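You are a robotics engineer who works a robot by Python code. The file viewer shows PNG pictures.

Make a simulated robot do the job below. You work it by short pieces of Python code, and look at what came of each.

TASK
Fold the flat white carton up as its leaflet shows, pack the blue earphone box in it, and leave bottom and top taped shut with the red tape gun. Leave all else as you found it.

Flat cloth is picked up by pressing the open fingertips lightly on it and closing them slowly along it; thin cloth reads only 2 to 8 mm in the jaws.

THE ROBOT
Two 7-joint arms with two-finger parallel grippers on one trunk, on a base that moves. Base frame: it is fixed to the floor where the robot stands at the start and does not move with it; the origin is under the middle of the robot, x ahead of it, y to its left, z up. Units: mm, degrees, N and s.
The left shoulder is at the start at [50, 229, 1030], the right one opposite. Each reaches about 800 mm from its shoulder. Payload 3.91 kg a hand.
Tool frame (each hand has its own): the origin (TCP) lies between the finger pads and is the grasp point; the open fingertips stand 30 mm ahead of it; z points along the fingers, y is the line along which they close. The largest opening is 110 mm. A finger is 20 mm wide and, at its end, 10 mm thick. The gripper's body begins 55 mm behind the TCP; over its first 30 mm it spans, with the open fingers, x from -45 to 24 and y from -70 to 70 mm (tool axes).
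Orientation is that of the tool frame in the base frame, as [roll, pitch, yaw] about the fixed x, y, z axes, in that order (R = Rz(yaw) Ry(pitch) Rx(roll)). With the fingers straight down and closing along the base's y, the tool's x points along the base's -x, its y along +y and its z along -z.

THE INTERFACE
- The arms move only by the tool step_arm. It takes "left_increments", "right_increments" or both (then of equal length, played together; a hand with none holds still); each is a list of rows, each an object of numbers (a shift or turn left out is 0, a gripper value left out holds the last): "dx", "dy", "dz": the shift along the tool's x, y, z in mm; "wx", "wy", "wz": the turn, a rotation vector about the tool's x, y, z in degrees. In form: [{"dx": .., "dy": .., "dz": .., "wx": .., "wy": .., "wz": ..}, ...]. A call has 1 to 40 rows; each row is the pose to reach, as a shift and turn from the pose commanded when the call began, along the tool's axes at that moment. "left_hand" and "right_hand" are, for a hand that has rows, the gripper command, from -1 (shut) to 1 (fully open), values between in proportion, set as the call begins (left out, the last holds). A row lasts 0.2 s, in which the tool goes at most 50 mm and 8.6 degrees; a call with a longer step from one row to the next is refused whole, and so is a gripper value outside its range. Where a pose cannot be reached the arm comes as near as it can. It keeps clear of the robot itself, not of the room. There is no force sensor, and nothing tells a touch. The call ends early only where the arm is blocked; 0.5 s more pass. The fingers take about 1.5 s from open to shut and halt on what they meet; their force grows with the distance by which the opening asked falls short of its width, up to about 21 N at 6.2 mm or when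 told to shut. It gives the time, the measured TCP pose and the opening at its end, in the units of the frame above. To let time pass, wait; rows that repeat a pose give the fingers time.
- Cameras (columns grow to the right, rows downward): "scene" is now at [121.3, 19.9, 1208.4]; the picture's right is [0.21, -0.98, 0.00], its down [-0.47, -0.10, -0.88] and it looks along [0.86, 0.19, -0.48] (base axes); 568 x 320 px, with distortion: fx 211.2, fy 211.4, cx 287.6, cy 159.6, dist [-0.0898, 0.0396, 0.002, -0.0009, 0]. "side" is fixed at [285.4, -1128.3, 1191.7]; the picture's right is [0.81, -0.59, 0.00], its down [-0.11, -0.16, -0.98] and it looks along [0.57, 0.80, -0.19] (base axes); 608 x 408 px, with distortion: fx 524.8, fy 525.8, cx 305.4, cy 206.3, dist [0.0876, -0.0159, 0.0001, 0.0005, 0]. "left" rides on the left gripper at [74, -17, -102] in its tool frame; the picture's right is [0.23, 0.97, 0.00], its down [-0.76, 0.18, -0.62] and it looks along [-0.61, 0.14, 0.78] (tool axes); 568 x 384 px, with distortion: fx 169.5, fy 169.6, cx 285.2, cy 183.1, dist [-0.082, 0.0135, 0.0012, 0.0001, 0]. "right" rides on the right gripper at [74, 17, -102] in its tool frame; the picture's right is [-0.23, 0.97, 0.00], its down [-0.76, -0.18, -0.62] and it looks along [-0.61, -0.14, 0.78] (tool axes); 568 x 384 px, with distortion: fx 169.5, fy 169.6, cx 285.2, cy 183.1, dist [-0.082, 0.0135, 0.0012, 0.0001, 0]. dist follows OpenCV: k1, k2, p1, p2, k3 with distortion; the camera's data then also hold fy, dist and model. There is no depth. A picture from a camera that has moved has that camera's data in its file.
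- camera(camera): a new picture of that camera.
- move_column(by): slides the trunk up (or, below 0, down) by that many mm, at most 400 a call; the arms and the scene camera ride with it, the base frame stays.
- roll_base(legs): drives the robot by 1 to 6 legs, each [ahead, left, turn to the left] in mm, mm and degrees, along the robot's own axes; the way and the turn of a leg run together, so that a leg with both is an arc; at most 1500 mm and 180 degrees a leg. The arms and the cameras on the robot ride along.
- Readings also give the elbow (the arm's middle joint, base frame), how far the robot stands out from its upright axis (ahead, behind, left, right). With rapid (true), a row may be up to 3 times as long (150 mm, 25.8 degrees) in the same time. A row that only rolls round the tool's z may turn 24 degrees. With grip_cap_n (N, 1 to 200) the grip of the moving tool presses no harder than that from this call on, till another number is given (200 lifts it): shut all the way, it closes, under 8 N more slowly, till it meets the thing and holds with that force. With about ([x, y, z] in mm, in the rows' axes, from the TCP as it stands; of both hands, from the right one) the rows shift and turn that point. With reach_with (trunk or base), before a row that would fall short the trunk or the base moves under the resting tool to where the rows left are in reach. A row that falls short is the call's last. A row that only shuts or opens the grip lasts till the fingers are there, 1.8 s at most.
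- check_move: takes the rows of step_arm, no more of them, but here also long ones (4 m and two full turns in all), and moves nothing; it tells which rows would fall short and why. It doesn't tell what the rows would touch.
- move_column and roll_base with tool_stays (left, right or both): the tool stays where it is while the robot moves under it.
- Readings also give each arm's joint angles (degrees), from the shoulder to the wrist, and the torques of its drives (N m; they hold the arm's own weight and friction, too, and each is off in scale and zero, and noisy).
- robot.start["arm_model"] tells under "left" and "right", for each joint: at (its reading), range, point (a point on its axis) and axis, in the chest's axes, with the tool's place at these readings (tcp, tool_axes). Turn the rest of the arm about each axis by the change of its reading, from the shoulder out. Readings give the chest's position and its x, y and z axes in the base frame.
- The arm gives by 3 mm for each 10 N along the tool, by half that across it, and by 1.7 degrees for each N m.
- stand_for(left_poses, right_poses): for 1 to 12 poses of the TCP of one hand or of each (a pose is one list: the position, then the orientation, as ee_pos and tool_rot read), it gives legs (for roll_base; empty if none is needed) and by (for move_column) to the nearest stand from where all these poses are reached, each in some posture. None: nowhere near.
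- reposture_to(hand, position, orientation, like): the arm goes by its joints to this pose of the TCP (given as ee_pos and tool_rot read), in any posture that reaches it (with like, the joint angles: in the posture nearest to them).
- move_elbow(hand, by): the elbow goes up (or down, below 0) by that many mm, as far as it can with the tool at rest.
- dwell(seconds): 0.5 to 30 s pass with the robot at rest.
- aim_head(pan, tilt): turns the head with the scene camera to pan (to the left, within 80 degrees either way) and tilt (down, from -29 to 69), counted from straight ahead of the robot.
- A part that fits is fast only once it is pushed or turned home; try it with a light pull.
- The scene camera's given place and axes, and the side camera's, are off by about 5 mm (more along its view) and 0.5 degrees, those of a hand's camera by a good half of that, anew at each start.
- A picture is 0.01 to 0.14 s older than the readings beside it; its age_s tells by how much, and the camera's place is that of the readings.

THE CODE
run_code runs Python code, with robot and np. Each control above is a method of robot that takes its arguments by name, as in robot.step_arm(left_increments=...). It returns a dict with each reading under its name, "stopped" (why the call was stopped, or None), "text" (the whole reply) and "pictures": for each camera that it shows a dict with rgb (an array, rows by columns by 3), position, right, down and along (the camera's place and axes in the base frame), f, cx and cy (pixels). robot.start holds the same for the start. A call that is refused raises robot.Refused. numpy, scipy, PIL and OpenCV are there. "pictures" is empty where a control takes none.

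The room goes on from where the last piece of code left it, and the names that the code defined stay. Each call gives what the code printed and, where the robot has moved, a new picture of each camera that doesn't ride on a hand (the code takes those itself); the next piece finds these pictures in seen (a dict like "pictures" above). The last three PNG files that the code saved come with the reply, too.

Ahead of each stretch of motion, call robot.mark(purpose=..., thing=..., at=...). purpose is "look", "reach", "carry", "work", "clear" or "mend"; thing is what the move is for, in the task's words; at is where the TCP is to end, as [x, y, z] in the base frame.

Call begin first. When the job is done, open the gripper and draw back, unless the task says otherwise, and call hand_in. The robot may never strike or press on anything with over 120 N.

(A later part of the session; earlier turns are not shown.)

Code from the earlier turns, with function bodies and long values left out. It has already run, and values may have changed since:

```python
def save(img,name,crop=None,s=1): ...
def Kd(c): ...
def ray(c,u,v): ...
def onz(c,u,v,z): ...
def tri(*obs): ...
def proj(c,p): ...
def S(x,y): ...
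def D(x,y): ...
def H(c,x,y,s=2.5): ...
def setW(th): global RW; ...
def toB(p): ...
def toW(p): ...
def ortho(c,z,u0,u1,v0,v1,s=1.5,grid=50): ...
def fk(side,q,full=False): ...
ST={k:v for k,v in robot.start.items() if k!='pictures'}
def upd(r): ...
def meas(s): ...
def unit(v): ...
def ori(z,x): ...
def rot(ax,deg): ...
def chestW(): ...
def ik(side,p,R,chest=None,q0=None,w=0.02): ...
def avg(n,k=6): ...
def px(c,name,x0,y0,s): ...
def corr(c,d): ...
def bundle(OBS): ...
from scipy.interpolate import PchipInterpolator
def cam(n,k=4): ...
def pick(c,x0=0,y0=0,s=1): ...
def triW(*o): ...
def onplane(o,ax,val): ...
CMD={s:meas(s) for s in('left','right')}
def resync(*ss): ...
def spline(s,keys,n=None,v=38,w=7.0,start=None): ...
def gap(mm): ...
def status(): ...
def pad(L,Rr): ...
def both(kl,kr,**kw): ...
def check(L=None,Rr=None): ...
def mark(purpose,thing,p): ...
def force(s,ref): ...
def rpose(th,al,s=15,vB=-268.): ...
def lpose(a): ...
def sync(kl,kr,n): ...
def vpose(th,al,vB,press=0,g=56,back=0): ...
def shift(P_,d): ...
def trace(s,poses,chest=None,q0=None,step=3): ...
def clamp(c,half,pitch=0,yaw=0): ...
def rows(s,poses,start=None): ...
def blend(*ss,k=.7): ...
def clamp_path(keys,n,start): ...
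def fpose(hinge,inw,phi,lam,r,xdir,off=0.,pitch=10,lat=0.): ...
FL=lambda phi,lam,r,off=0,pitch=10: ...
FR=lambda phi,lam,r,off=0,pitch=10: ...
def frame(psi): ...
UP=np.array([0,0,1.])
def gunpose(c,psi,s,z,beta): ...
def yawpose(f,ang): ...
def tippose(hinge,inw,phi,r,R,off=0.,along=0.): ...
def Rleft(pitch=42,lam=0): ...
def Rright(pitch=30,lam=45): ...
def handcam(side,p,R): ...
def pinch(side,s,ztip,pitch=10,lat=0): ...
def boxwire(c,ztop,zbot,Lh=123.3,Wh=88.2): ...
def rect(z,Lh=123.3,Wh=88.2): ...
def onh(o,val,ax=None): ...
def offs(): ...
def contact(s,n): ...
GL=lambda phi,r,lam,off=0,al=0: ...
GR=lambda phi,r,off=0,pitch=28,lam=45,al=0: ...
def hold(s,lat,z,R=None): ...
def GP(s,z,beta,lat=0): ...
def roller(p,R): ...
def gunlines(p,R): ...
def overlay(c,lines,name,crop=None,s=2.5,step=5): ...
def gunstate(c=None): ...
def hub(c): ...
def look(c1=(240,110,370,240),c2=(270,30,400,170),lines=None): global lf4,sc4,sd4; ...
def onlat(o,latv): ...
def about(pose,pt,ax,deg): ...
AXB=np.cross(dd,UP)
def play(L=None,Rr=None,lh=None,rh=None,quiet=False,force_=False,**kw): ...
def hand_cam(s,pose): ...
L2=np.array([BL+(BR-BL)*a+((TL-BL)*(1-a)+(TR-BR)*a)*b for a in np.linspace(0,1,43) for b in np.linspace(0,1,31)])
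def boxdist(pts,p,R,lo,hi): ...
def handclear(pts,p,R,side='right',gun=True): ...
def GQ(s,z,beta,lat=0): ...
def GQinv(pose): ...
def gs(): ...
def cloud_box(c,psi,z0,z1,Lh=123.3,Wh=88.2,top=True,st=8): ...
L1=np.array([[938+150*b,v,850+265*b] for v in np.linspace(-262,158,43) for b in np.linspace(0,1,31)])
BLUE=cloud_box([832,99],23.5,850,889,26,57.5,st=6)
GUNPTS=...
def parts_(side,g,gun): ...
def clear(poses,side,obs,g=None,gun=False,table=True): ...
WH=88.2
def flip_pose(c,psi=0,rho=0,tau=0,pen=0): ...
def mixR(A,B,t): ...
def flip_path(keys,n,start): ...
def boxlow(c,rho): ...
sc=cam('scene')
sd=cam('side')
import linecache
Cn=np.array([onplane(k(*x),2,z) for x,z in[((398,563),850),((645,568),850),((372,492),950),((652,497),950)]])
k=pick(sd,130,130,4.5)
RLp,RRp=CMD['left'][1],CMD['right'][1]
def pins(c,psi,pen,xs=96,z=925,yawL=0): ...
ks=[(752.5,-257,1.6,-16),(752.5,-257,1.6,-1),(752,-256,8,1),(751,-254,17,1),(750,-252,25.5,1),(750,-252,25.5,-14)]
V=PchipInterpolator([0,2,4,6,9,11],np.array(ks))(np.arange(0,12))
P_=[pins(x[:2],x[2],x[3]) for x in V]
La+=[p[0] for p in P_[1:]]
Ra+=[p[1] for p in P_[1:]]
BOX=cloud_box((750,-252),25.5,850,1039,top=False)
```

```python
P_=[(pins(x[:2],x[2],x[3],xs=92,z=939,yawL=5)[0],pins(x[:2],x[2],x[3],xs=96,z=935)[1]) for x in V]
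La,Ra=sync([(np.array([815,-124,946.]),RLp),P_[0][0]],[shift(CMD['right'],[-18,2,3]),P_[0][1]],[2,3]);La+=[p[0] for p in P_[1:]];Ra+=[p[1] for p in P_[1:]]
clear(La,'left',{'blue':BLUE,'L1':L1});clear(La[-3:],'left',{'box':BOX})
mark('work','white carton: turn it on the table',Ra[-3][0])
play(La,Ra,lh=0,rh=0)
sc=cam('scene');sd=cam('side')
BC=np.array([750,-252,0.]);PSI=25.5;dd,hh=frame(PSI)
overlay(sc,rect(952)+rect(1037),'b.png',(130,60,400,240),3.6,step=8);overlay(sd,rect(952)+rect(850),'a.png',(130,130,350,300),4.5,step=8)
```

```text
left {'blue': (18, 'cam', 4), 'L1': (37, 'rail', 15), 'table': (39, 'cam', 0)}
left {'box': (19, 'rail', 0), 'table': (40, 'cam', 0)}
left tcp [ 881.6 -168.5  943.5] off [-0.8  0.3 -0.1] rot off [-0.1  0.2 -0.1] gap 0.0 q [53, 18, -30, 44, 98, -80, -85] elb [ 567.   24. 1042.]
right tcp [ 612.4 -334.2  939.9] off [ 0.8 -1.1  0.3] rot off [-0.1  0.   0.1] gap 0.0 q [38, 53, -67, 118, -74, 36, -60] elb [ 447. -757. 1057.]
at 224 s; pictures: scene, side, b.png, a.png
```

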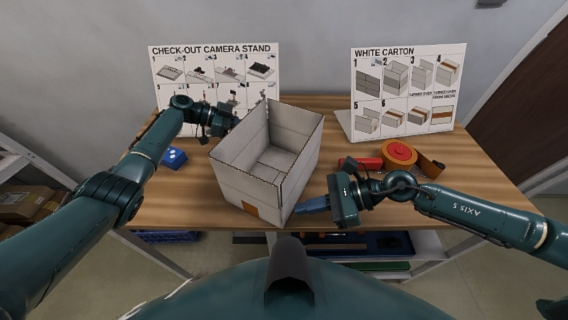

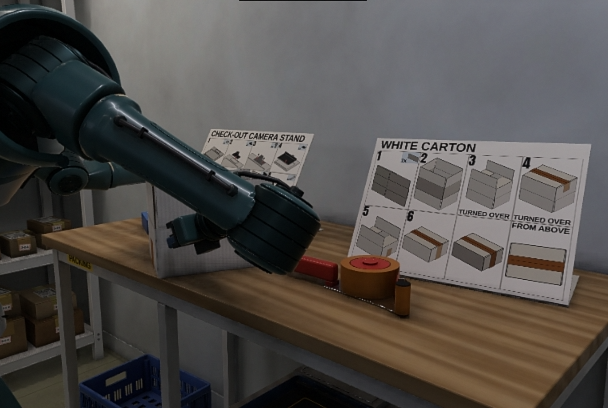

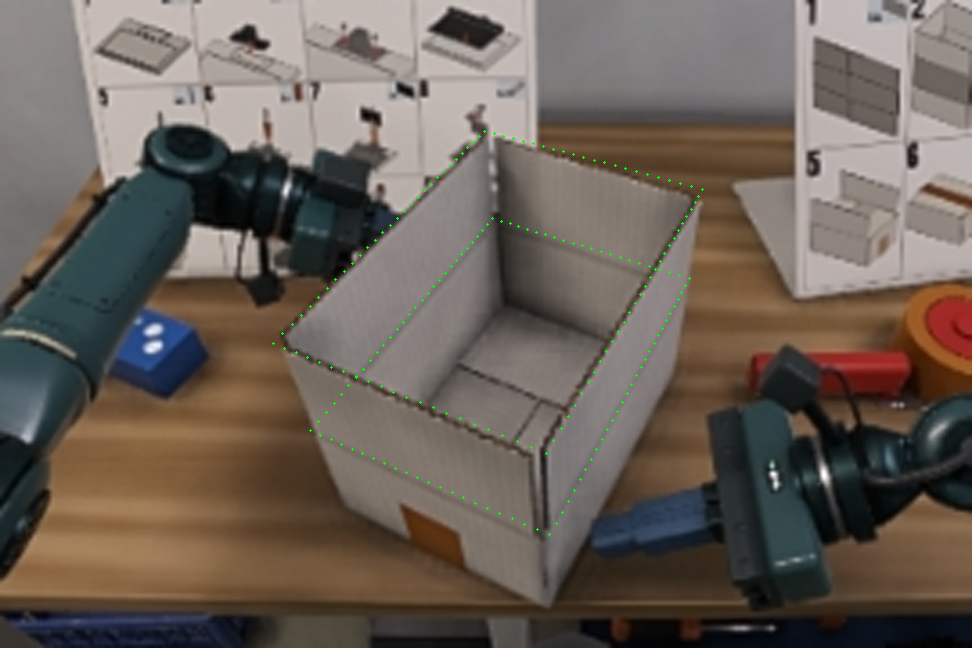

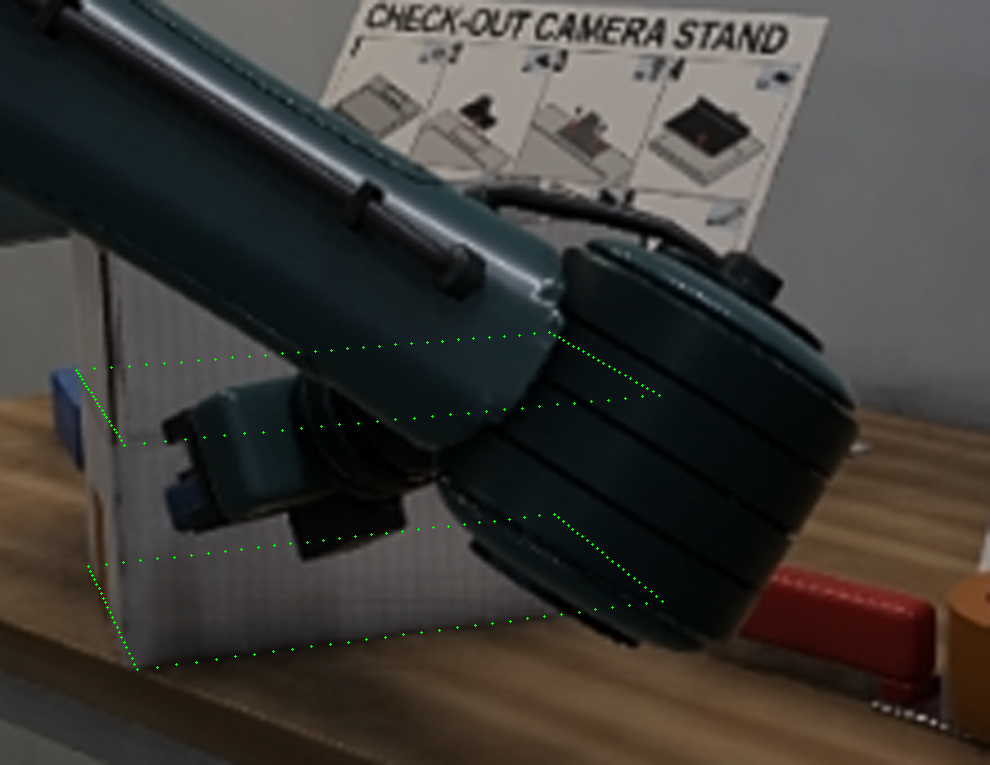

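```python
Cb=np.array([832,99,0.]);hb=unit([.40,.92,0]);RB=ori([0,0,-1],hb)
GB0=Cb-29*hb+UP*893
Ll=spline('left',[(np.array([862,-115,975.]),mixR(CMD['left'][1],RB,.2)),(np.array([828,10,985.]),mixR(CMD['left'][1],RB,.8)),(GB0+[0,0,62],RB)])
def pinch2(side,s,ztip,pitch=10,lat=0,lean=0):
    sg=1 if side=='left' else -1;p=np.radians(pitch);R=ori(-UP*np.cos(p)+hh*np.sin(p),hh);R=rot(AXB,lean*sg)@R
    return BC+dd*s*sg+hh*lat+UP*ztip-30*R[:,2],R
RS=pinch2('right',165,1005)[1]
Rr=spline('right',[(np.array([640,-375,985.]),mixR(CMD['right'][1],RS,.15)),(np.array([790,-470,1030.]),mixR(CMD['right'][1],RS,.85))],n=len(Ll))
BOX=cloud_box((748,-252),25.8,850,1039,top=False)
clear(Ll,'left',{'blue':BLUE,'L1':L1,'box':BOX},80);clear(Rr,'right',{'gun':GUNPTS,'L2':L2,'box':BOX},56)
print(len(Ll));trace('left',Ll+[(GB0,RB)],q0=ST['left_joint angles'])
mark('reach','blue earphone box',GB0)
play(Ll,Rr,lh=80,rh=56)
sc=cam('scene');sd=cam('side');lf=cam('left')
def rectc(c,psi,z,a,b):
    d,h=frame(psi);q=[np.array([c[0],c[1],z])+d*i*a+h*j*b for i,j in((1,1),(1,-1),(-1,-1),(-1,1))];return [(q[i],q[(i+1)%4]) for i in range(4)]
overlay(lf,rectc(Cb,23.5,889,26,58),'c.png',(150,0,450,300),3.2,step=4)
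overlay(sc,rect(952)+rect(1037)+rectc(Cb,23.5,889,26,58),'b.png',(130,60,400,240),3.6,step=8)
```

```text
left {'blue': (39, 'f-', 12), 'L1': (42, 'f+', 0), 'box': (0, 'f-', 0), 'table': (50, 'cam', 0)}
right {'gun': (99, 'f+', 8), 'L2': (141, 'f+', 12), 'box': (3, 'f+', 0), 'table': (74, 'f+', 0)}
13
left 0 [ 879. -161.  949.] [ 53.  19. -30.  46.  97. -81. -84.] 0.0 0.0 [ 566.   33. 1042.]
left 3 [856. -96. 978.] [ 59.  32. -44.  57.  98. -86. -80.] 0.0 0.0 [ 560.   92. 1080.]
left 6 [840. -46. 983.] [ 69.  40. -61.  63.  97. -88. -82.] 0.0 0.0 [ 556.  125. 1125.]
left 9 [828.  11. 985.] [ 79.  45. -77.  68.  93. -88. -86.] 0.0 0.0 [ 548.  147. 1164.]
left 12 [820.  72. 955.] [ 79.  49. -83.  70.  84. -86. -92.] 0.0 0.0 [ 534.  162. 1167.]
left 13 [820.  72. 893.] [ 73.  47. -85.  66.  82. -79. -94.] 0.0 0.0 [ 537.  153. 1142.]
left tcp [820.1  74.4 954.2] off [-0.3  2.  -0.8] rot off [-0.  -0.1 -0. ] gap 80.4 q [62, 44, -53, 70, 66, -98, -96] elb [ 532.  148. 1110.]
right tcp [ 789.1 -471.  1031.2] off [-0.9 -1.   1.2] rot off [ 0.3  0.1 -0.2] gap 56.2 q [77, 45, -72, 92, -90, 84, -23] elb [ 547. -723. 1163.]
at 227 s; pictures: scene, side, c.png, b.png
```

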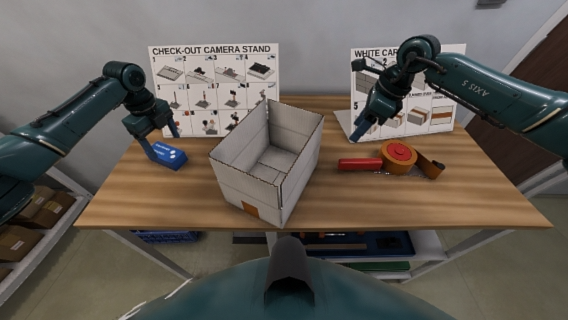

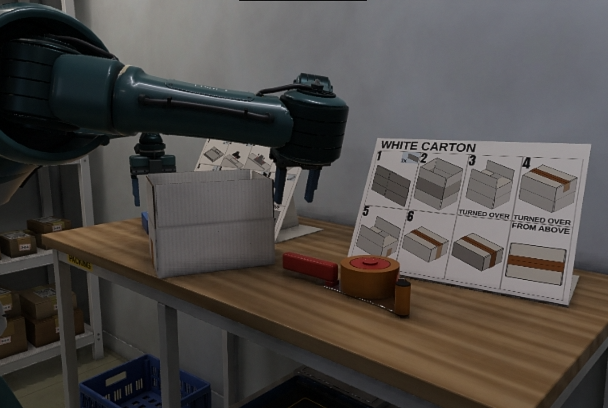

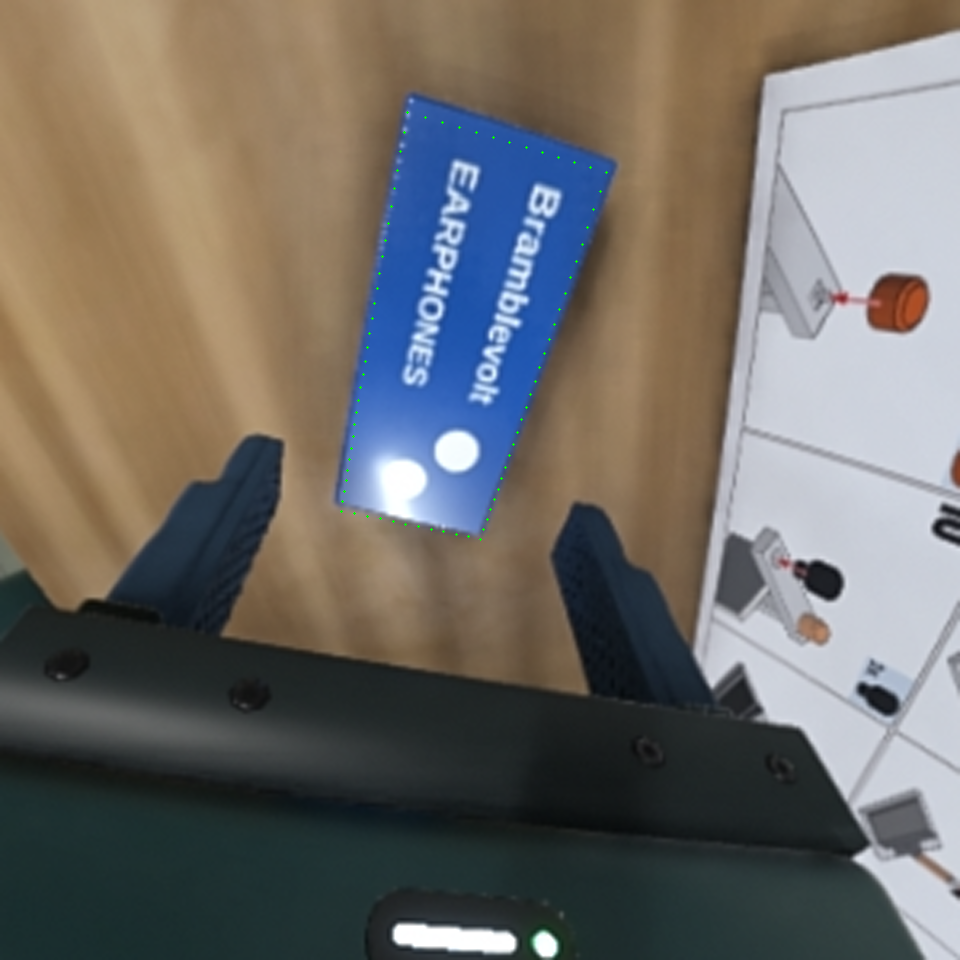

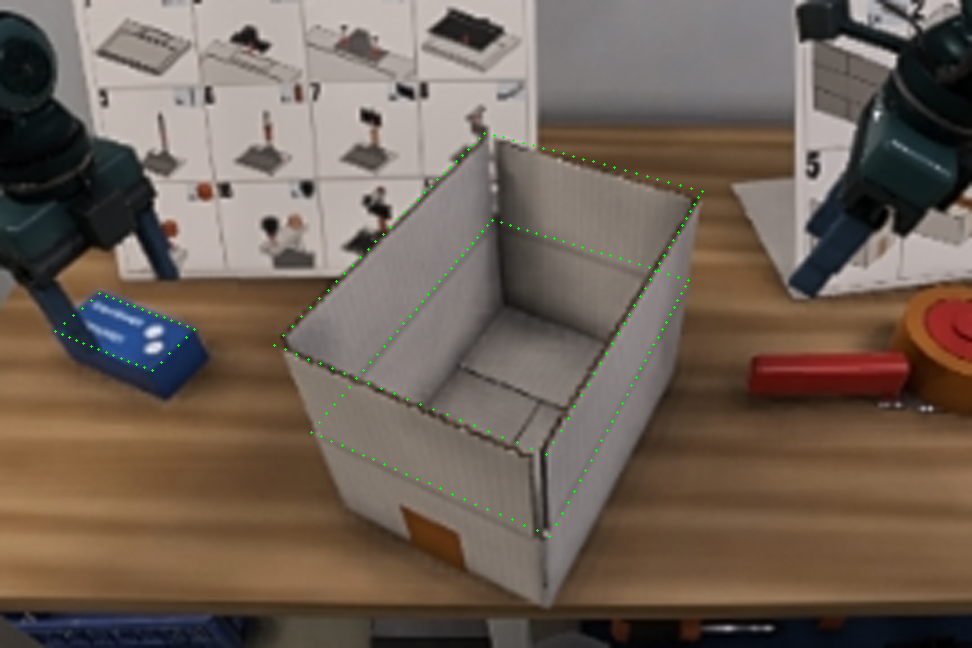

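```python
blend('left','right')
k=pick(sc,130,60,3.6)
Cn=np.array([onplane(k(*x),2,z) for x,z in[((283,338),1038.5),((544,449),1038.5),((699,197),1038.5),((487,137),1038.5)]]);print(Cn,Cn.mean(0))
e=(Cn[0]+Cn[1]-Cn[2]-Cn[3])/2;print(np.degrees(np.arctan2(e[1],-e[0])),np.linalg.norm(e),np.linalg.norm((Cn[0]+Cn[3]-Cn[1]-Cn[2])/2))
BC=np.array([749,-253,0.]);PSI=25.8;dd,hh=frame(PSI);AXB=np.cross(dd,UP)
play(spline('left',[(GB0+hb*1,RB)],v=22),None,quiet=True)
play(lh=0)
assert 48<ST['left_finger_gap']<57
RP=ori([0,0,-1],hh);PP=BC-29*hh+UP*896.5
Ll=spline('left',[(GB0+[0,0,45],RB),(np.array([800,0,1065.]),RB),(np.array([765,-140,1105.]),RP),(PP+[0,0,195],RP)])
HELD=lambda p,R:[p+R@np.array([x,y,z]) for x in(-31,30,90) for y in(-27,27) for z in(4,43)]
print(min(np.linalg.norm(BOX-x,axis=1).min() for p,R in Ll for x in HELD(p,R)));clear(Ll,'left',{'L1':L1,'box':BOX},54)
mark('carry','blue earphone box',PP)
play(Ll,None)
sc=cam('scene');sd=cam('side');lf=cam('left')
overlay(lf,rect(1038,120,85)+rect(853,120,85),'c.png',None,1.8,step=6)
```

```text
[[ 680.7 -124.2 1038.5]
 [ 602.9 -277.5 1038.5]
 [ 814.  -381.3 1038.5]
 [ 890.5 -228.3 1038.5]] [ 747.025 -252.825 1038.5  ]
26.286680045969977 234.72282590323425 171.48482440146125
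left tcp [828.   70.  917.3] off [ 7.2 -3.3 24.3] rot off [-1.4 -4.  -0.1] gap 49.6 q [58, 44, -52, 69, 64, -90, -97] elb [ 522.  143. 1094.]
right tcp [ 787.9 -473.6 1031.9] off [-1.5 -2.9  1.1] rot off [-0.3 -0.4 -0.1] gap 56.2 q [78, 45, -72, 92, -90, 84, -23] elb [ 550. -724. 1165.]
NOTE clock: 233.4
left_ee_pos: [794.5, 243.4, 917.3]
left_tool_rot: [175.8, -0.3, 78.6]
left_finger_gap: 49.6
left_joint angles: [57.5, 43.8, -52.4, 68.8, 64.2, -89.7, -97.0]
left_joint torques: [-7.16, 2.73, -6.02, -2.73, -0.11, -3.07, 0.02]
left_elbow: [480.0, 249.7, 1093.6]
right_ee_pos: [870.2, -296.4, 1031.9]
right_tool_rot: [-178.6, -18.3, 79.7]
right_finger_gap: 56.2
right_joint angles: [77.5, 4
20.82997245144219
left {'L1': (80, 'f+', 0), 'box': (36, 'f-', 11), 'table': (24, 'f+', 0)}
left tcp [ 737.9 -280.1 1091.5] off [ 1.5 -0.9  0. ] rot off [0.2 0.1 0.4] gap 0.0 q [93, 13, -80, 84, 91, -101, -44] elb [ 626.  -10. 1225.]
right tcp [ 789.7 -470.5 1032.1] off [0.3 0.2 1.3] rot off [-0.6 -0.1  0. ] gap 56.2 q [78, 45, -72, 92, -90, 84, -23] elb [ 550. -724. 1165.]
at 237 s; pictures: scene, side, c.png
```

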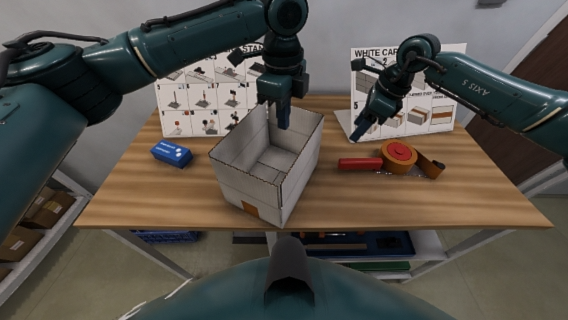

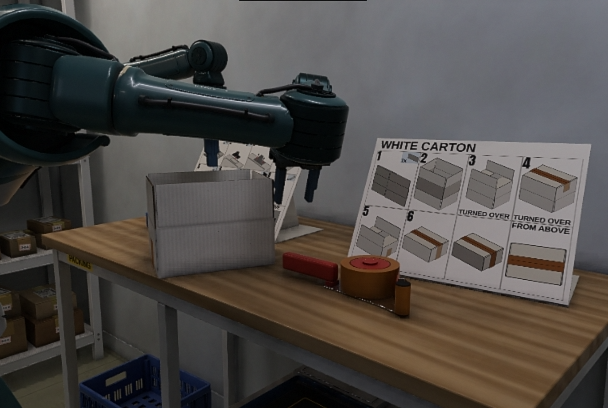

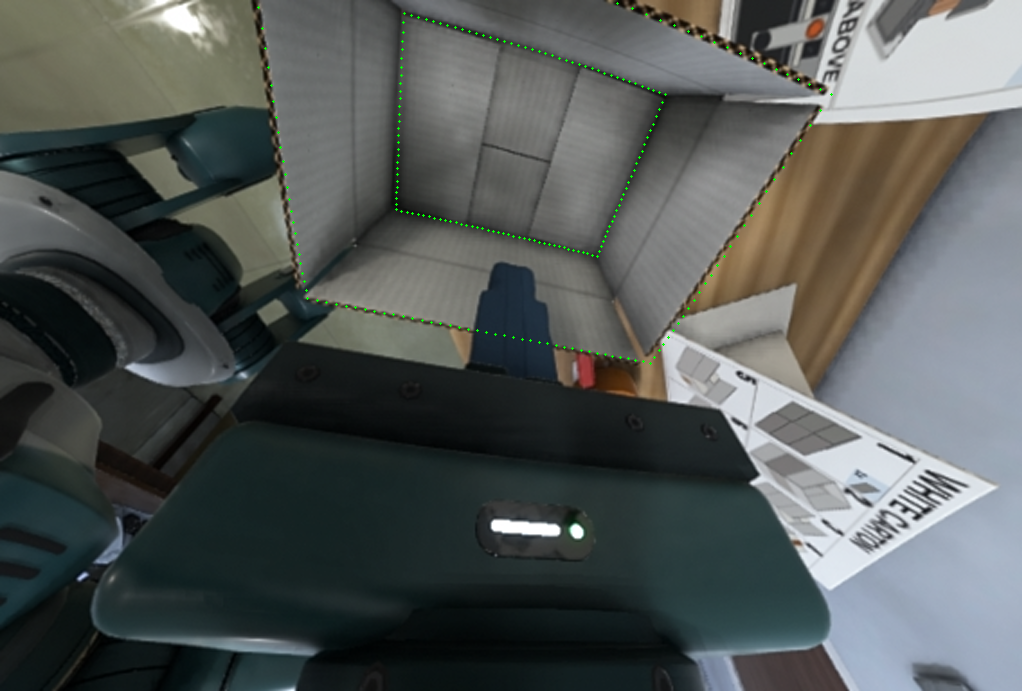

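```python
print(chestW()[0])
overlay(sc,rectc(Cb,23.5,889,26,58),'b.png',(130,120,220,190),11,step=4)
overlay(sd,rectc(Cb,23.5,889,26,58),'a.png',(110,190,190,250),11,step=4)
x=spline('left',[(GB0+hb*1,RB)],v=22,start=(np.array([820.2,73.8,954.4]),RB));print([q[0].round(1) for q in x])
```

```text
[ 269.16372383 -287.78022825 1207.9       ]
[array([820.3,  73.8, 948.6]), array([820.4,  73.6, 932.5]), array([820.6,  73.5, 914.9]), array([820.8,  73.4, 898.8]), array([820.8,  73.3, 893. ])]
at 237 s; pictures: b.png, a.png
```

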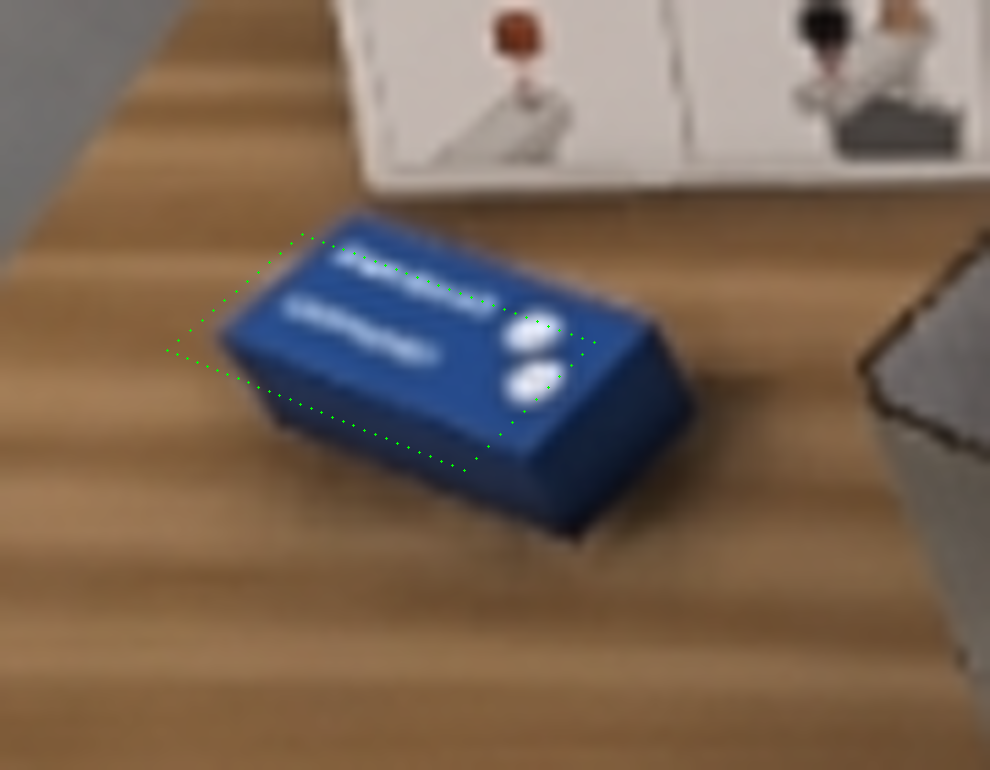

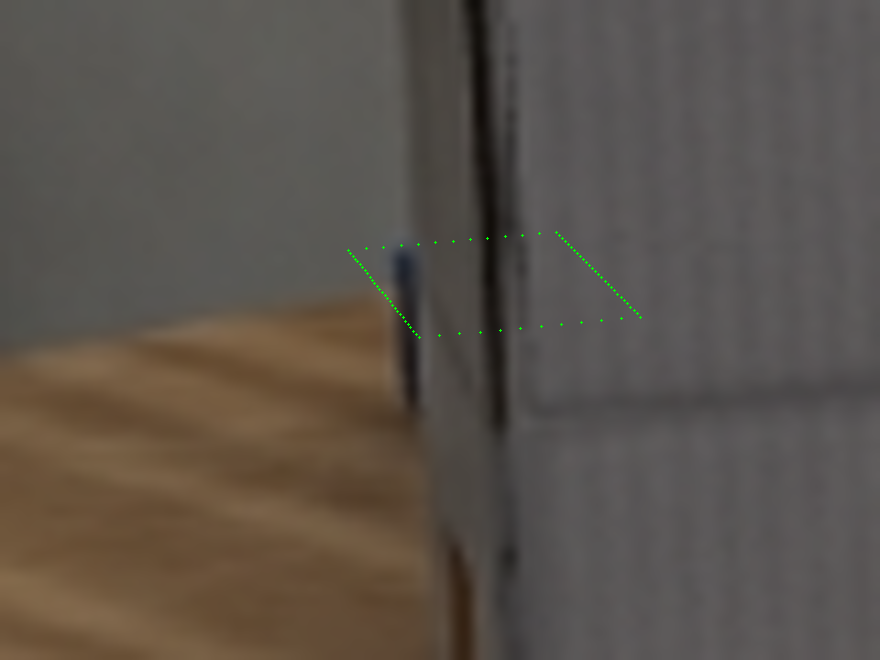

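```python
k=pick(sc,130,120,11)
Cn=np.array([onplane(k(*x),2,889) for x in[(221,333),(355,211),(655,320),(531,457)]]);print(Cn,Cn.mean(0))
e=(Cn[0]+Cn[1]-Cn[2]-Cn[3])/2;hb=unit(e);print(hb,np.linalg.norm(e))
Cb=Cn.mean(0)*[1,1,0];RB=ori([0,0,-1],hb);GB0=Cb-29*hb+UP*893
blend('left')
Ll=spline('left',[(np.array([770,-130,1092.]),CMD['left'][1]),(np.array([815,25,1040.]),RB),(GB0+[0,0,75],RB),(GB0+[0,0,42],RB)])
clear(Ll,'left',{'L1':L1,'box':BOX},104)
mark('mend','blue earphone box',GB0)
play(Ll,None,lh=104);print(ST['left_joint torques'],chestW()[0])
lf=cam('left');sc=cam('scene')
psb=np.degrees(np.arctan2(hb[0],hb[1]))
overlay(lf,rectc(Cb,psb,889,27,59),'c.png',(150,0,450,300),3.2,step=4)
overlay(sc,rectc(Cb,psb,889,27,59),'b.png',(110,90,220,190),9,step=4)
```

```text
[[837.7 149.  889. ]
 [888.9 129.3 889. ]
 [841.5  20.1 889. ]
 [789.6  38.7 889. ]] [839.425  84.275 889.   ]
[0.39895523 0.9169704  0.        ] 119.68761422971048
left {'L1': (68, 'f+', 14), 'box': (23, 'f+', 3), 'table': (55, 'f-', 14)}
left tcp [828.2  57.3 935.6] off [ 0.4 -0.4  0.6] rot off [-0.3 -0.2 -0.2] gap 103.5 q [77, 46, -83, 68, 83, -84, -92] elb [ 543.  150. 1155.]
right tcp [ 789.7 -470.5 1031.9] off [0.3 0.2 1.1] rot off [-0.6 -0.1  0. ] gap 56.2 q [78, 45, -72, 92, -90, 84, -22] elb [ 547. -723. 1163.]
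[13.63, 0.96, 5.53, 1.76, 0.14, -0.17, 0.06] [ 268.90484322 -288.03118806 1205.3       ]
at 240 s; pictures: scene, side, c.png, b.png
```

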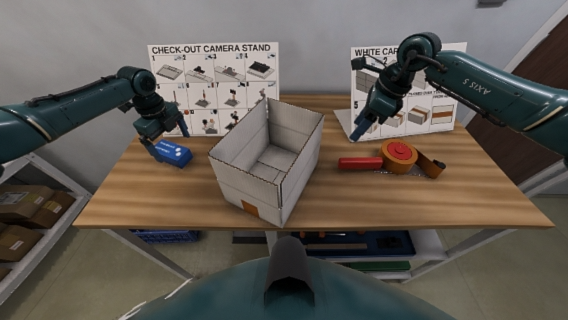

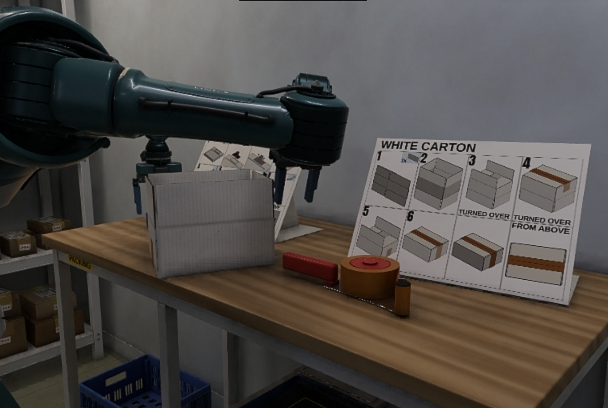

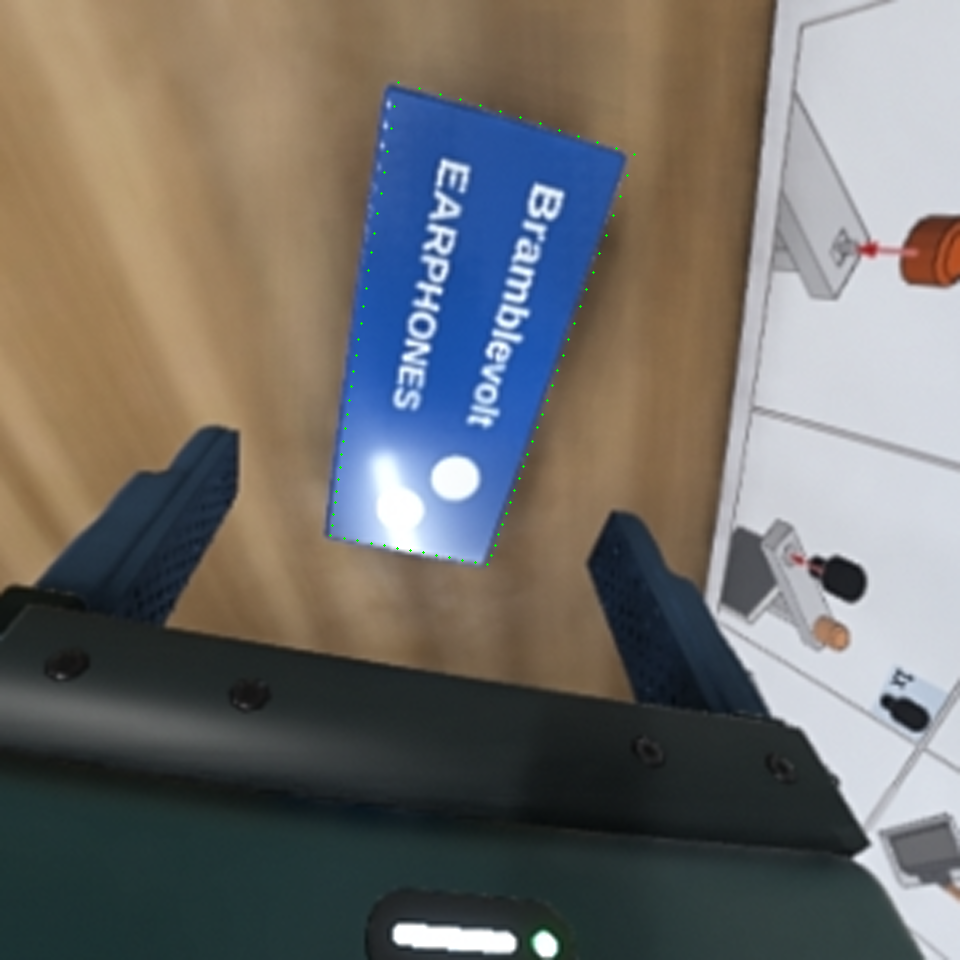

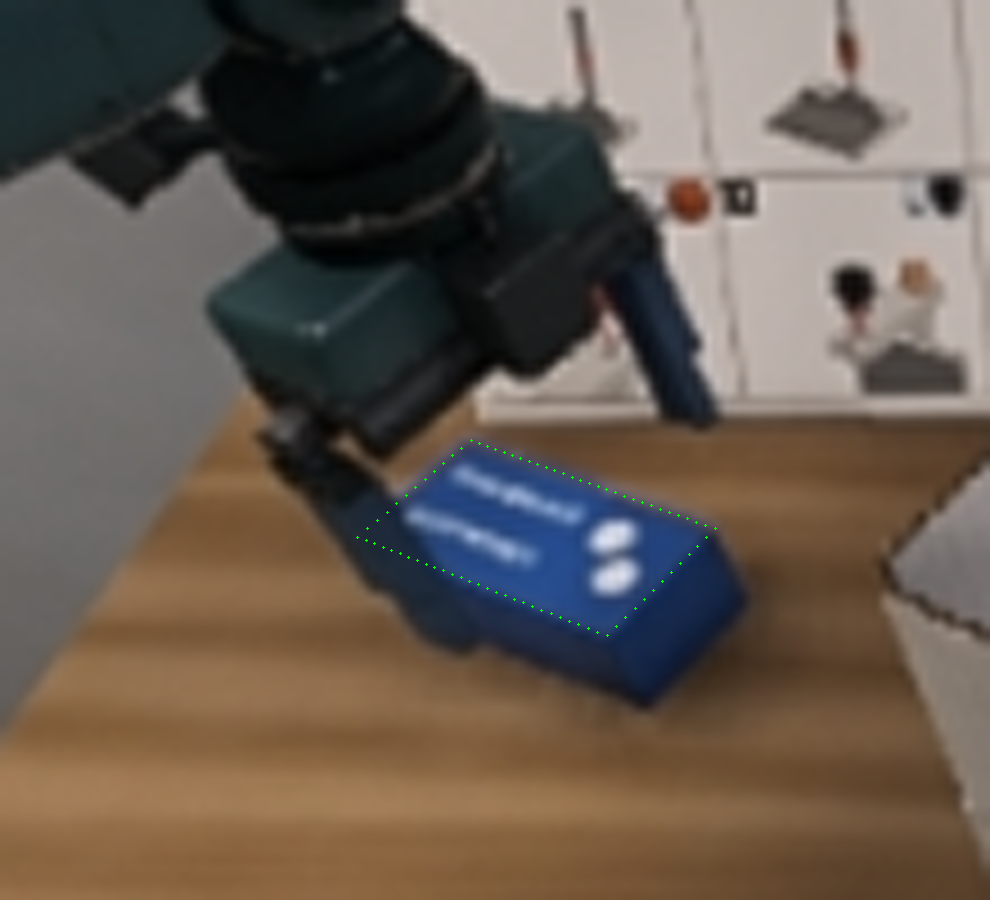

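```python
g1=GB0+unit(np.cross(UP,hb))*1.0
c0=ST['clock']
play(spline('left',[(g1+[0,0,19],RB)],n=3),None);print(ST['clock']-c0,ST['left_joint torques'],chestW()[0])
assert offs()<4
play(spline('left',[(g1,RB)],n=3),None);print(ST['clock']-c0,ST['left_joint torques'],chestW()[0])
assert offs()<4
play(lh=0);print(ST['clock']-c0,ST['left_joint torques'])
lf=cam('left');save(lf['rgb'],'c.png',(150,0,450,300),3.2)
```

```text
left tcp [827.9  57.3 911.6] off [ 1.  -0.7 -0.4] rot off [-0.3 -0.2 -0.2] gap 103.5 q [75, 46, -84, 67, 82, -82, -92] elb [ 543.  146. 1148.]
right tcp [ 789.7 -470.4 1031.9] off [0.4 0.3 1.1] rot off [-0.6 -0.1  0. ] gap 56.2 q [78, 45, -72, 92, -90, 84, -22] elb [ 547. -723. 1163.]
0.8000000000000114 [13.42, 1.23, 5.41, 1.69, 0.04, -0.05, 0.03] [ 269.00258481 -288.05232054 1205.3       ]
left tcp [827.7  56.5 892.6] off [ 0.8 -1.6 -0.4] rot off [-0.3 -0.2 -0.2] gap 103.5 q [74, 44, -85, 65, 82, -79, -93] elb [ 547.  143. 1144.]
right tcp [ 789.6 -470.4 1031.8] off [0.3 0.3 1. ] rot off [-0.6 -0.1  0. ] gap 56.2 q [78, 45, -72, 92, -90, 84, -23] elb [ 547. -718. 1164.]
1.8000000000000114 [13.04, 1.27, 5.47, 1.47, 0.11, -0.07, 0.03] [ 267.8349766  -288.72067005 1206.4       ]
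left tcp [827.8  56.3 892.7] off [ 0.9 -1.7 -0.3] rot off [-0.3 -0.3 -0.2] gap 54.9 q [74, 44, -85, 65, 82, -79, -93] elb [ 547.  143. 1144.]
right tcp [ 789.7 -470.5 1031.9] off [0.3 0.2 1.1] rot off [-0.6 -0.1  0. ] gap 56.2 q [78, 45, -72, 92, -90, 84, -23] elb [ 547. -718. 1164.]
3.1999999999999886 [13.11, 1.65, 5.3, 1.45, 0.2, -0.13, -0.01]
at 244 s; pictures: scene, side, c.png
```

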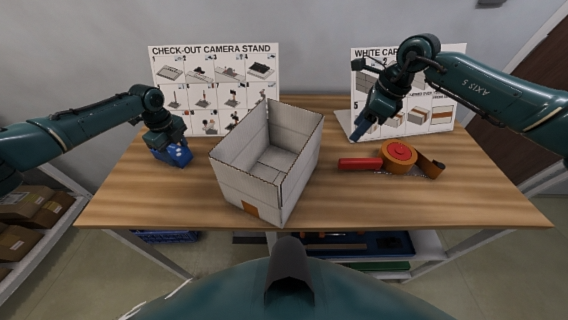

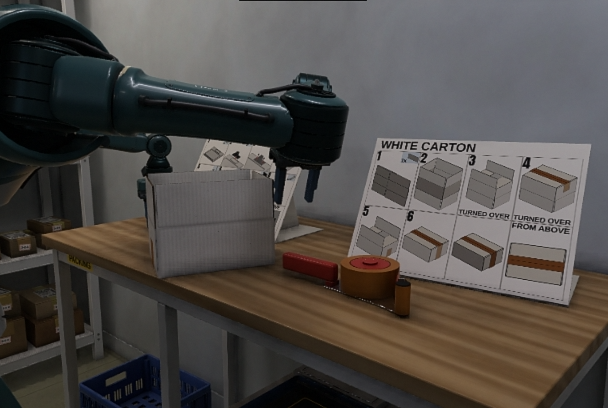

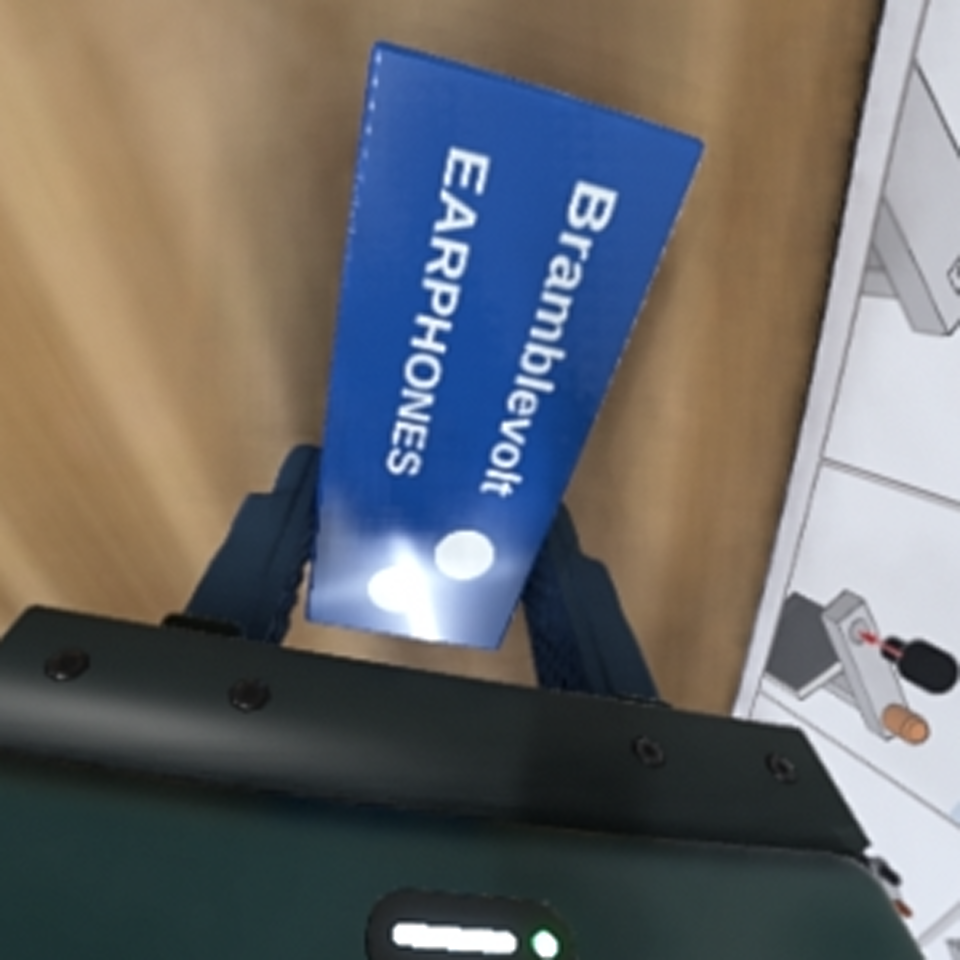

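```python
Ll=spline('left',[(g1+[0,0,45],RB),(np.array([805,-5,1065.]),RB),(np.array([765,-140,1108.]),RP),(PP+[0,0,197],RP)])
print(min(np.linalg.norm(BOX-x,axis=1).min() for p,R in Ll for x in HELD(p,R)));clear(Ll,'left',{'L1':L1,'box':BOX},55)
mark('carry','blue earphone box',PP)
c0=ST['clock'];play(Ll,None);print(ST['clock']-c0,len(Ll)*.2)
sc=cam('scene');sd=cam('side');lf=cam('left')
overlay(lf,rect(1038,120,85),'c.png',None,1.8,step=6)
overlay(sd,rect(1038),'a.png',(120,60,320,290),4.2,step=6)
```

```text
22.320604793975935
left {'L1': (74, 'f+', 0), 'box': (39, 'f-', 11), 'table': (24, 'f+', 0)}
left tcp [ 734.8 -279.9 1095.2] off [-1.5 -0.8  1.7] rot off [-0.2  0.1 -0.1] gap 54.9 q [93, 14, -80, 85, 92, -101, -44] elb [ 624.   -6. 1228.]
right tcp [ 789.7 -470.4 1031.9] off [0.4 0.3 1.1] rot off [-0.6 -0.1  0. ] gap 56.2 q [78, 45, -72, 92, -90, 84, -23] elb [ 547. -718. 1164.]
3.8000000000000114 3.2
at 247 s; pictures: scene, side, c.png, a.png
```

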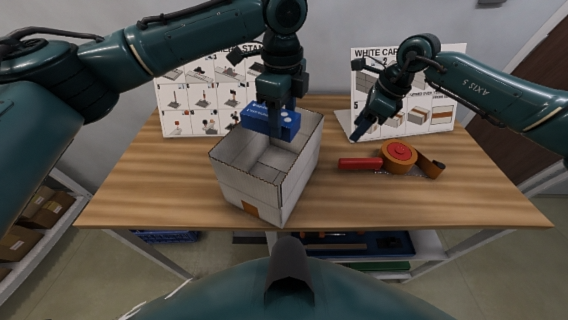

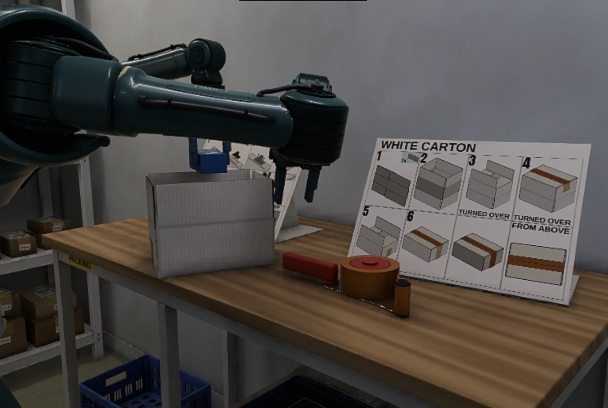

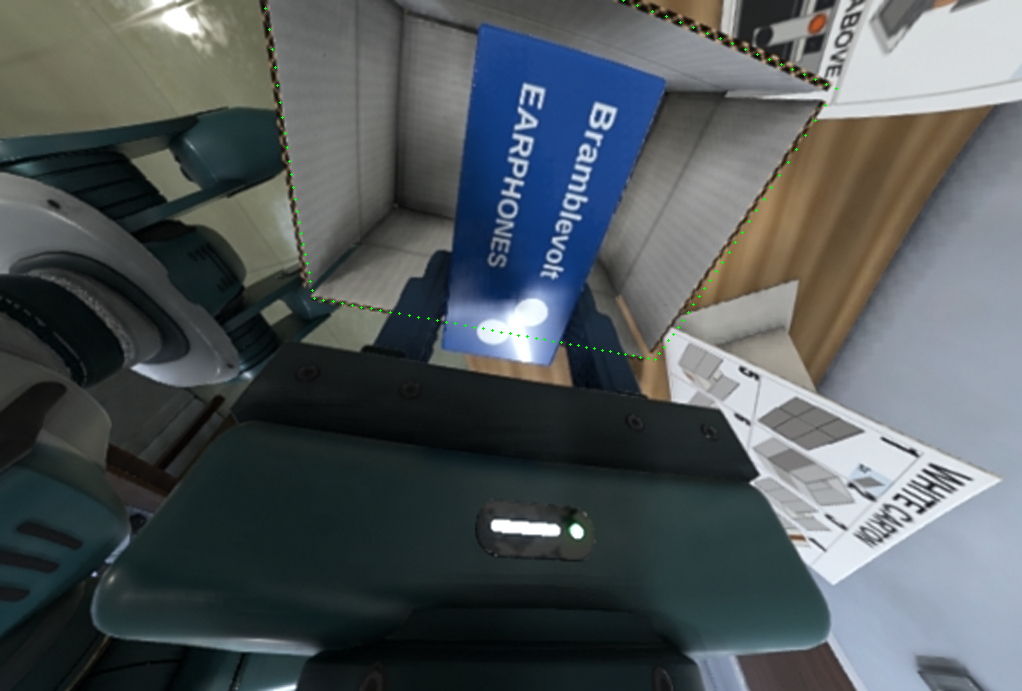

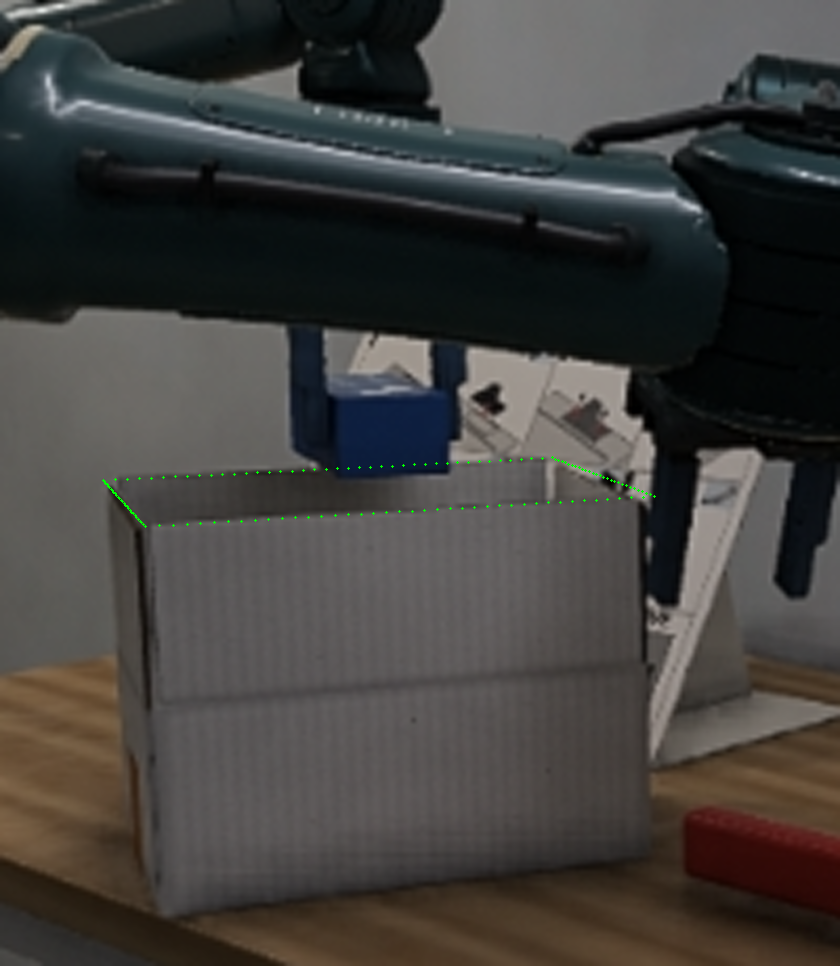

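```python
blend('left')
c0=ST['clock'];play(spline('left',[(PP+[0,0,66],RP)],v=28),None);print(ST['clock']-c0)
sc=cam('scene');lf=cam('left')
overlay(sc,rect(1038),'b.png',(190,40,350,230),5,step=6)
overlay(lf,rect(1038,120,85),'c.png',None,1.8,step=6)
```

```text
left tcp [ 738.2 -279.7  960.2] off [ 1.8 -0.6 -2.3] rot off [-0.2  0.1 -0.2] gap 54.9 q [81, 14, -88, 85, 81, -89, -45] elb [ 620.   -4. 1160.]
right tcp [ 789.8 -470.5 1031.9] off [0.4 0.2 1.1] rot off [-0.6 -0.1  0. ] gap 56.2 q [78, 45, -72, 92, -90, 83, -23] elb [ 549. -720. 1165.]
1.8000000000000114
at 249 s; pictures: scene, side, b.png, c.png
```

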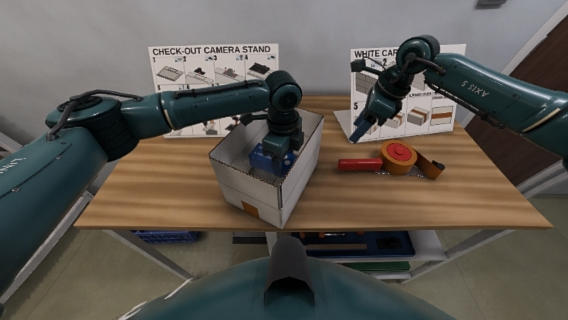

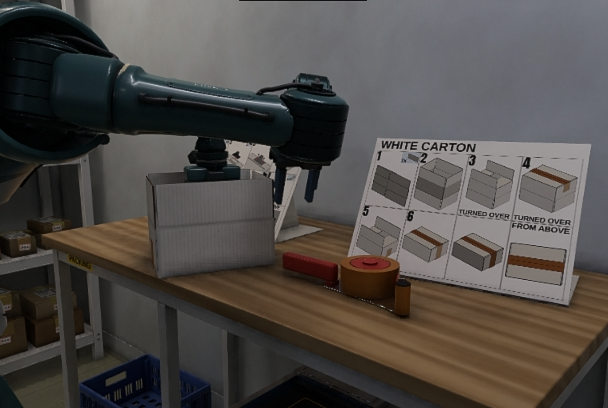

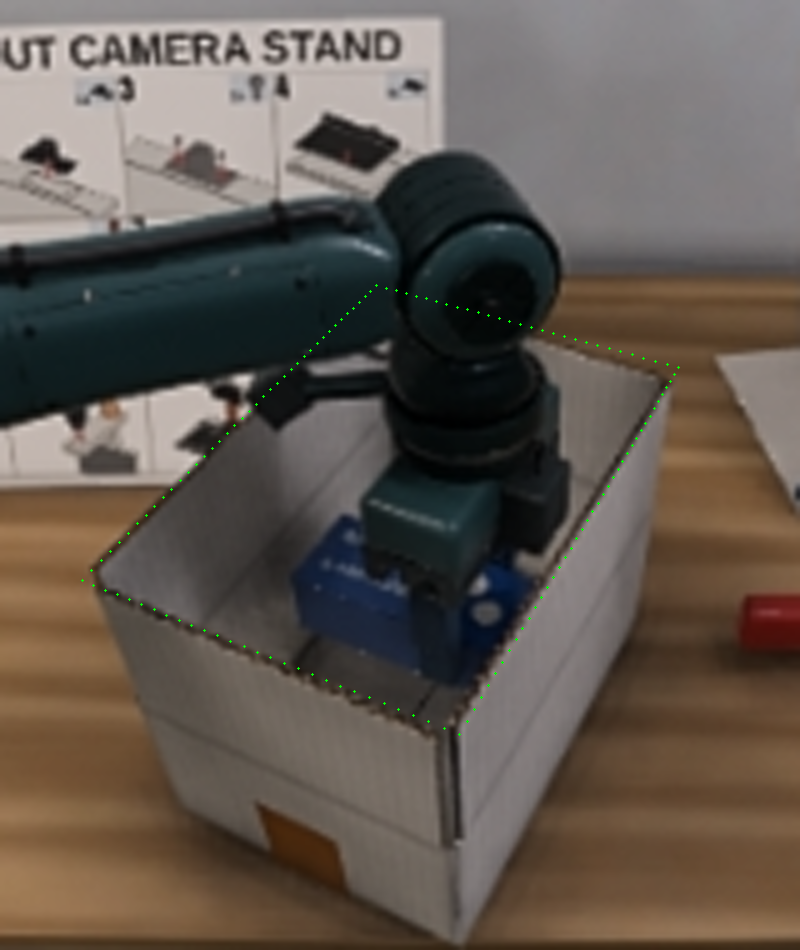

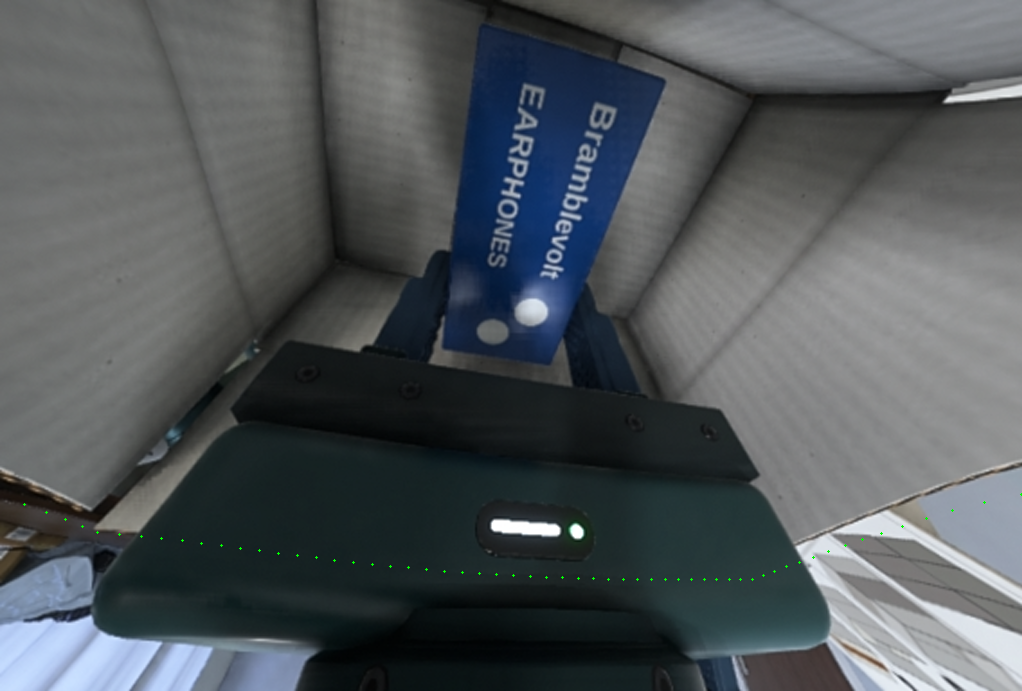

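```python
k=pick(sc,190,40,5);x=onplane(k(249,392),2,1072)-BC;print('camera outer corner lat',x@hh,x@dd)
assert x@hh<82
blend('left')
play(spline('left',[(PP+[0,0,30],RP)],n=3),None,quiet=True);print(offs());assert offs()<4.5
play(spline('left',[(PP+[0,0,.5],RP)],n=4),None);print(ST['left_joint torques'])
sc=cam('scene');lf=cam('left')
overlay(sc,rect(1038),'b.png',(190,40,350,230),5,step=6)
overlay(lf,rect(856,120,85),'c.png',None,1.8,step=6)
```

```text
camera outer corner lat 66.04504643563381 22.375250642506174
2.164247811341419
left tcp [ 737.  -277.4  897.2] off [0.6 1.7 0.2] rot off [ 0.4 -0.4 -0.2] gap 54.9 q [75, 14, -92, 82, 75, -83, -46] elb [ 613.   -8. 1129.]
right tcp [ 789.7 -470.5 1031.9] off [0.3 0.2 1.1] rot off [-0.6 -0.1  0. ] gap 56.2 q [78, 45, -72, 92, -90, 83, -23] elb [ 546. -722. 1166.]
[13.06, -1.53, 5.95, 2.11, 0.01, -0.06, 0.05]
at 251 s; pictures: scene, side, b.png, c.png
```

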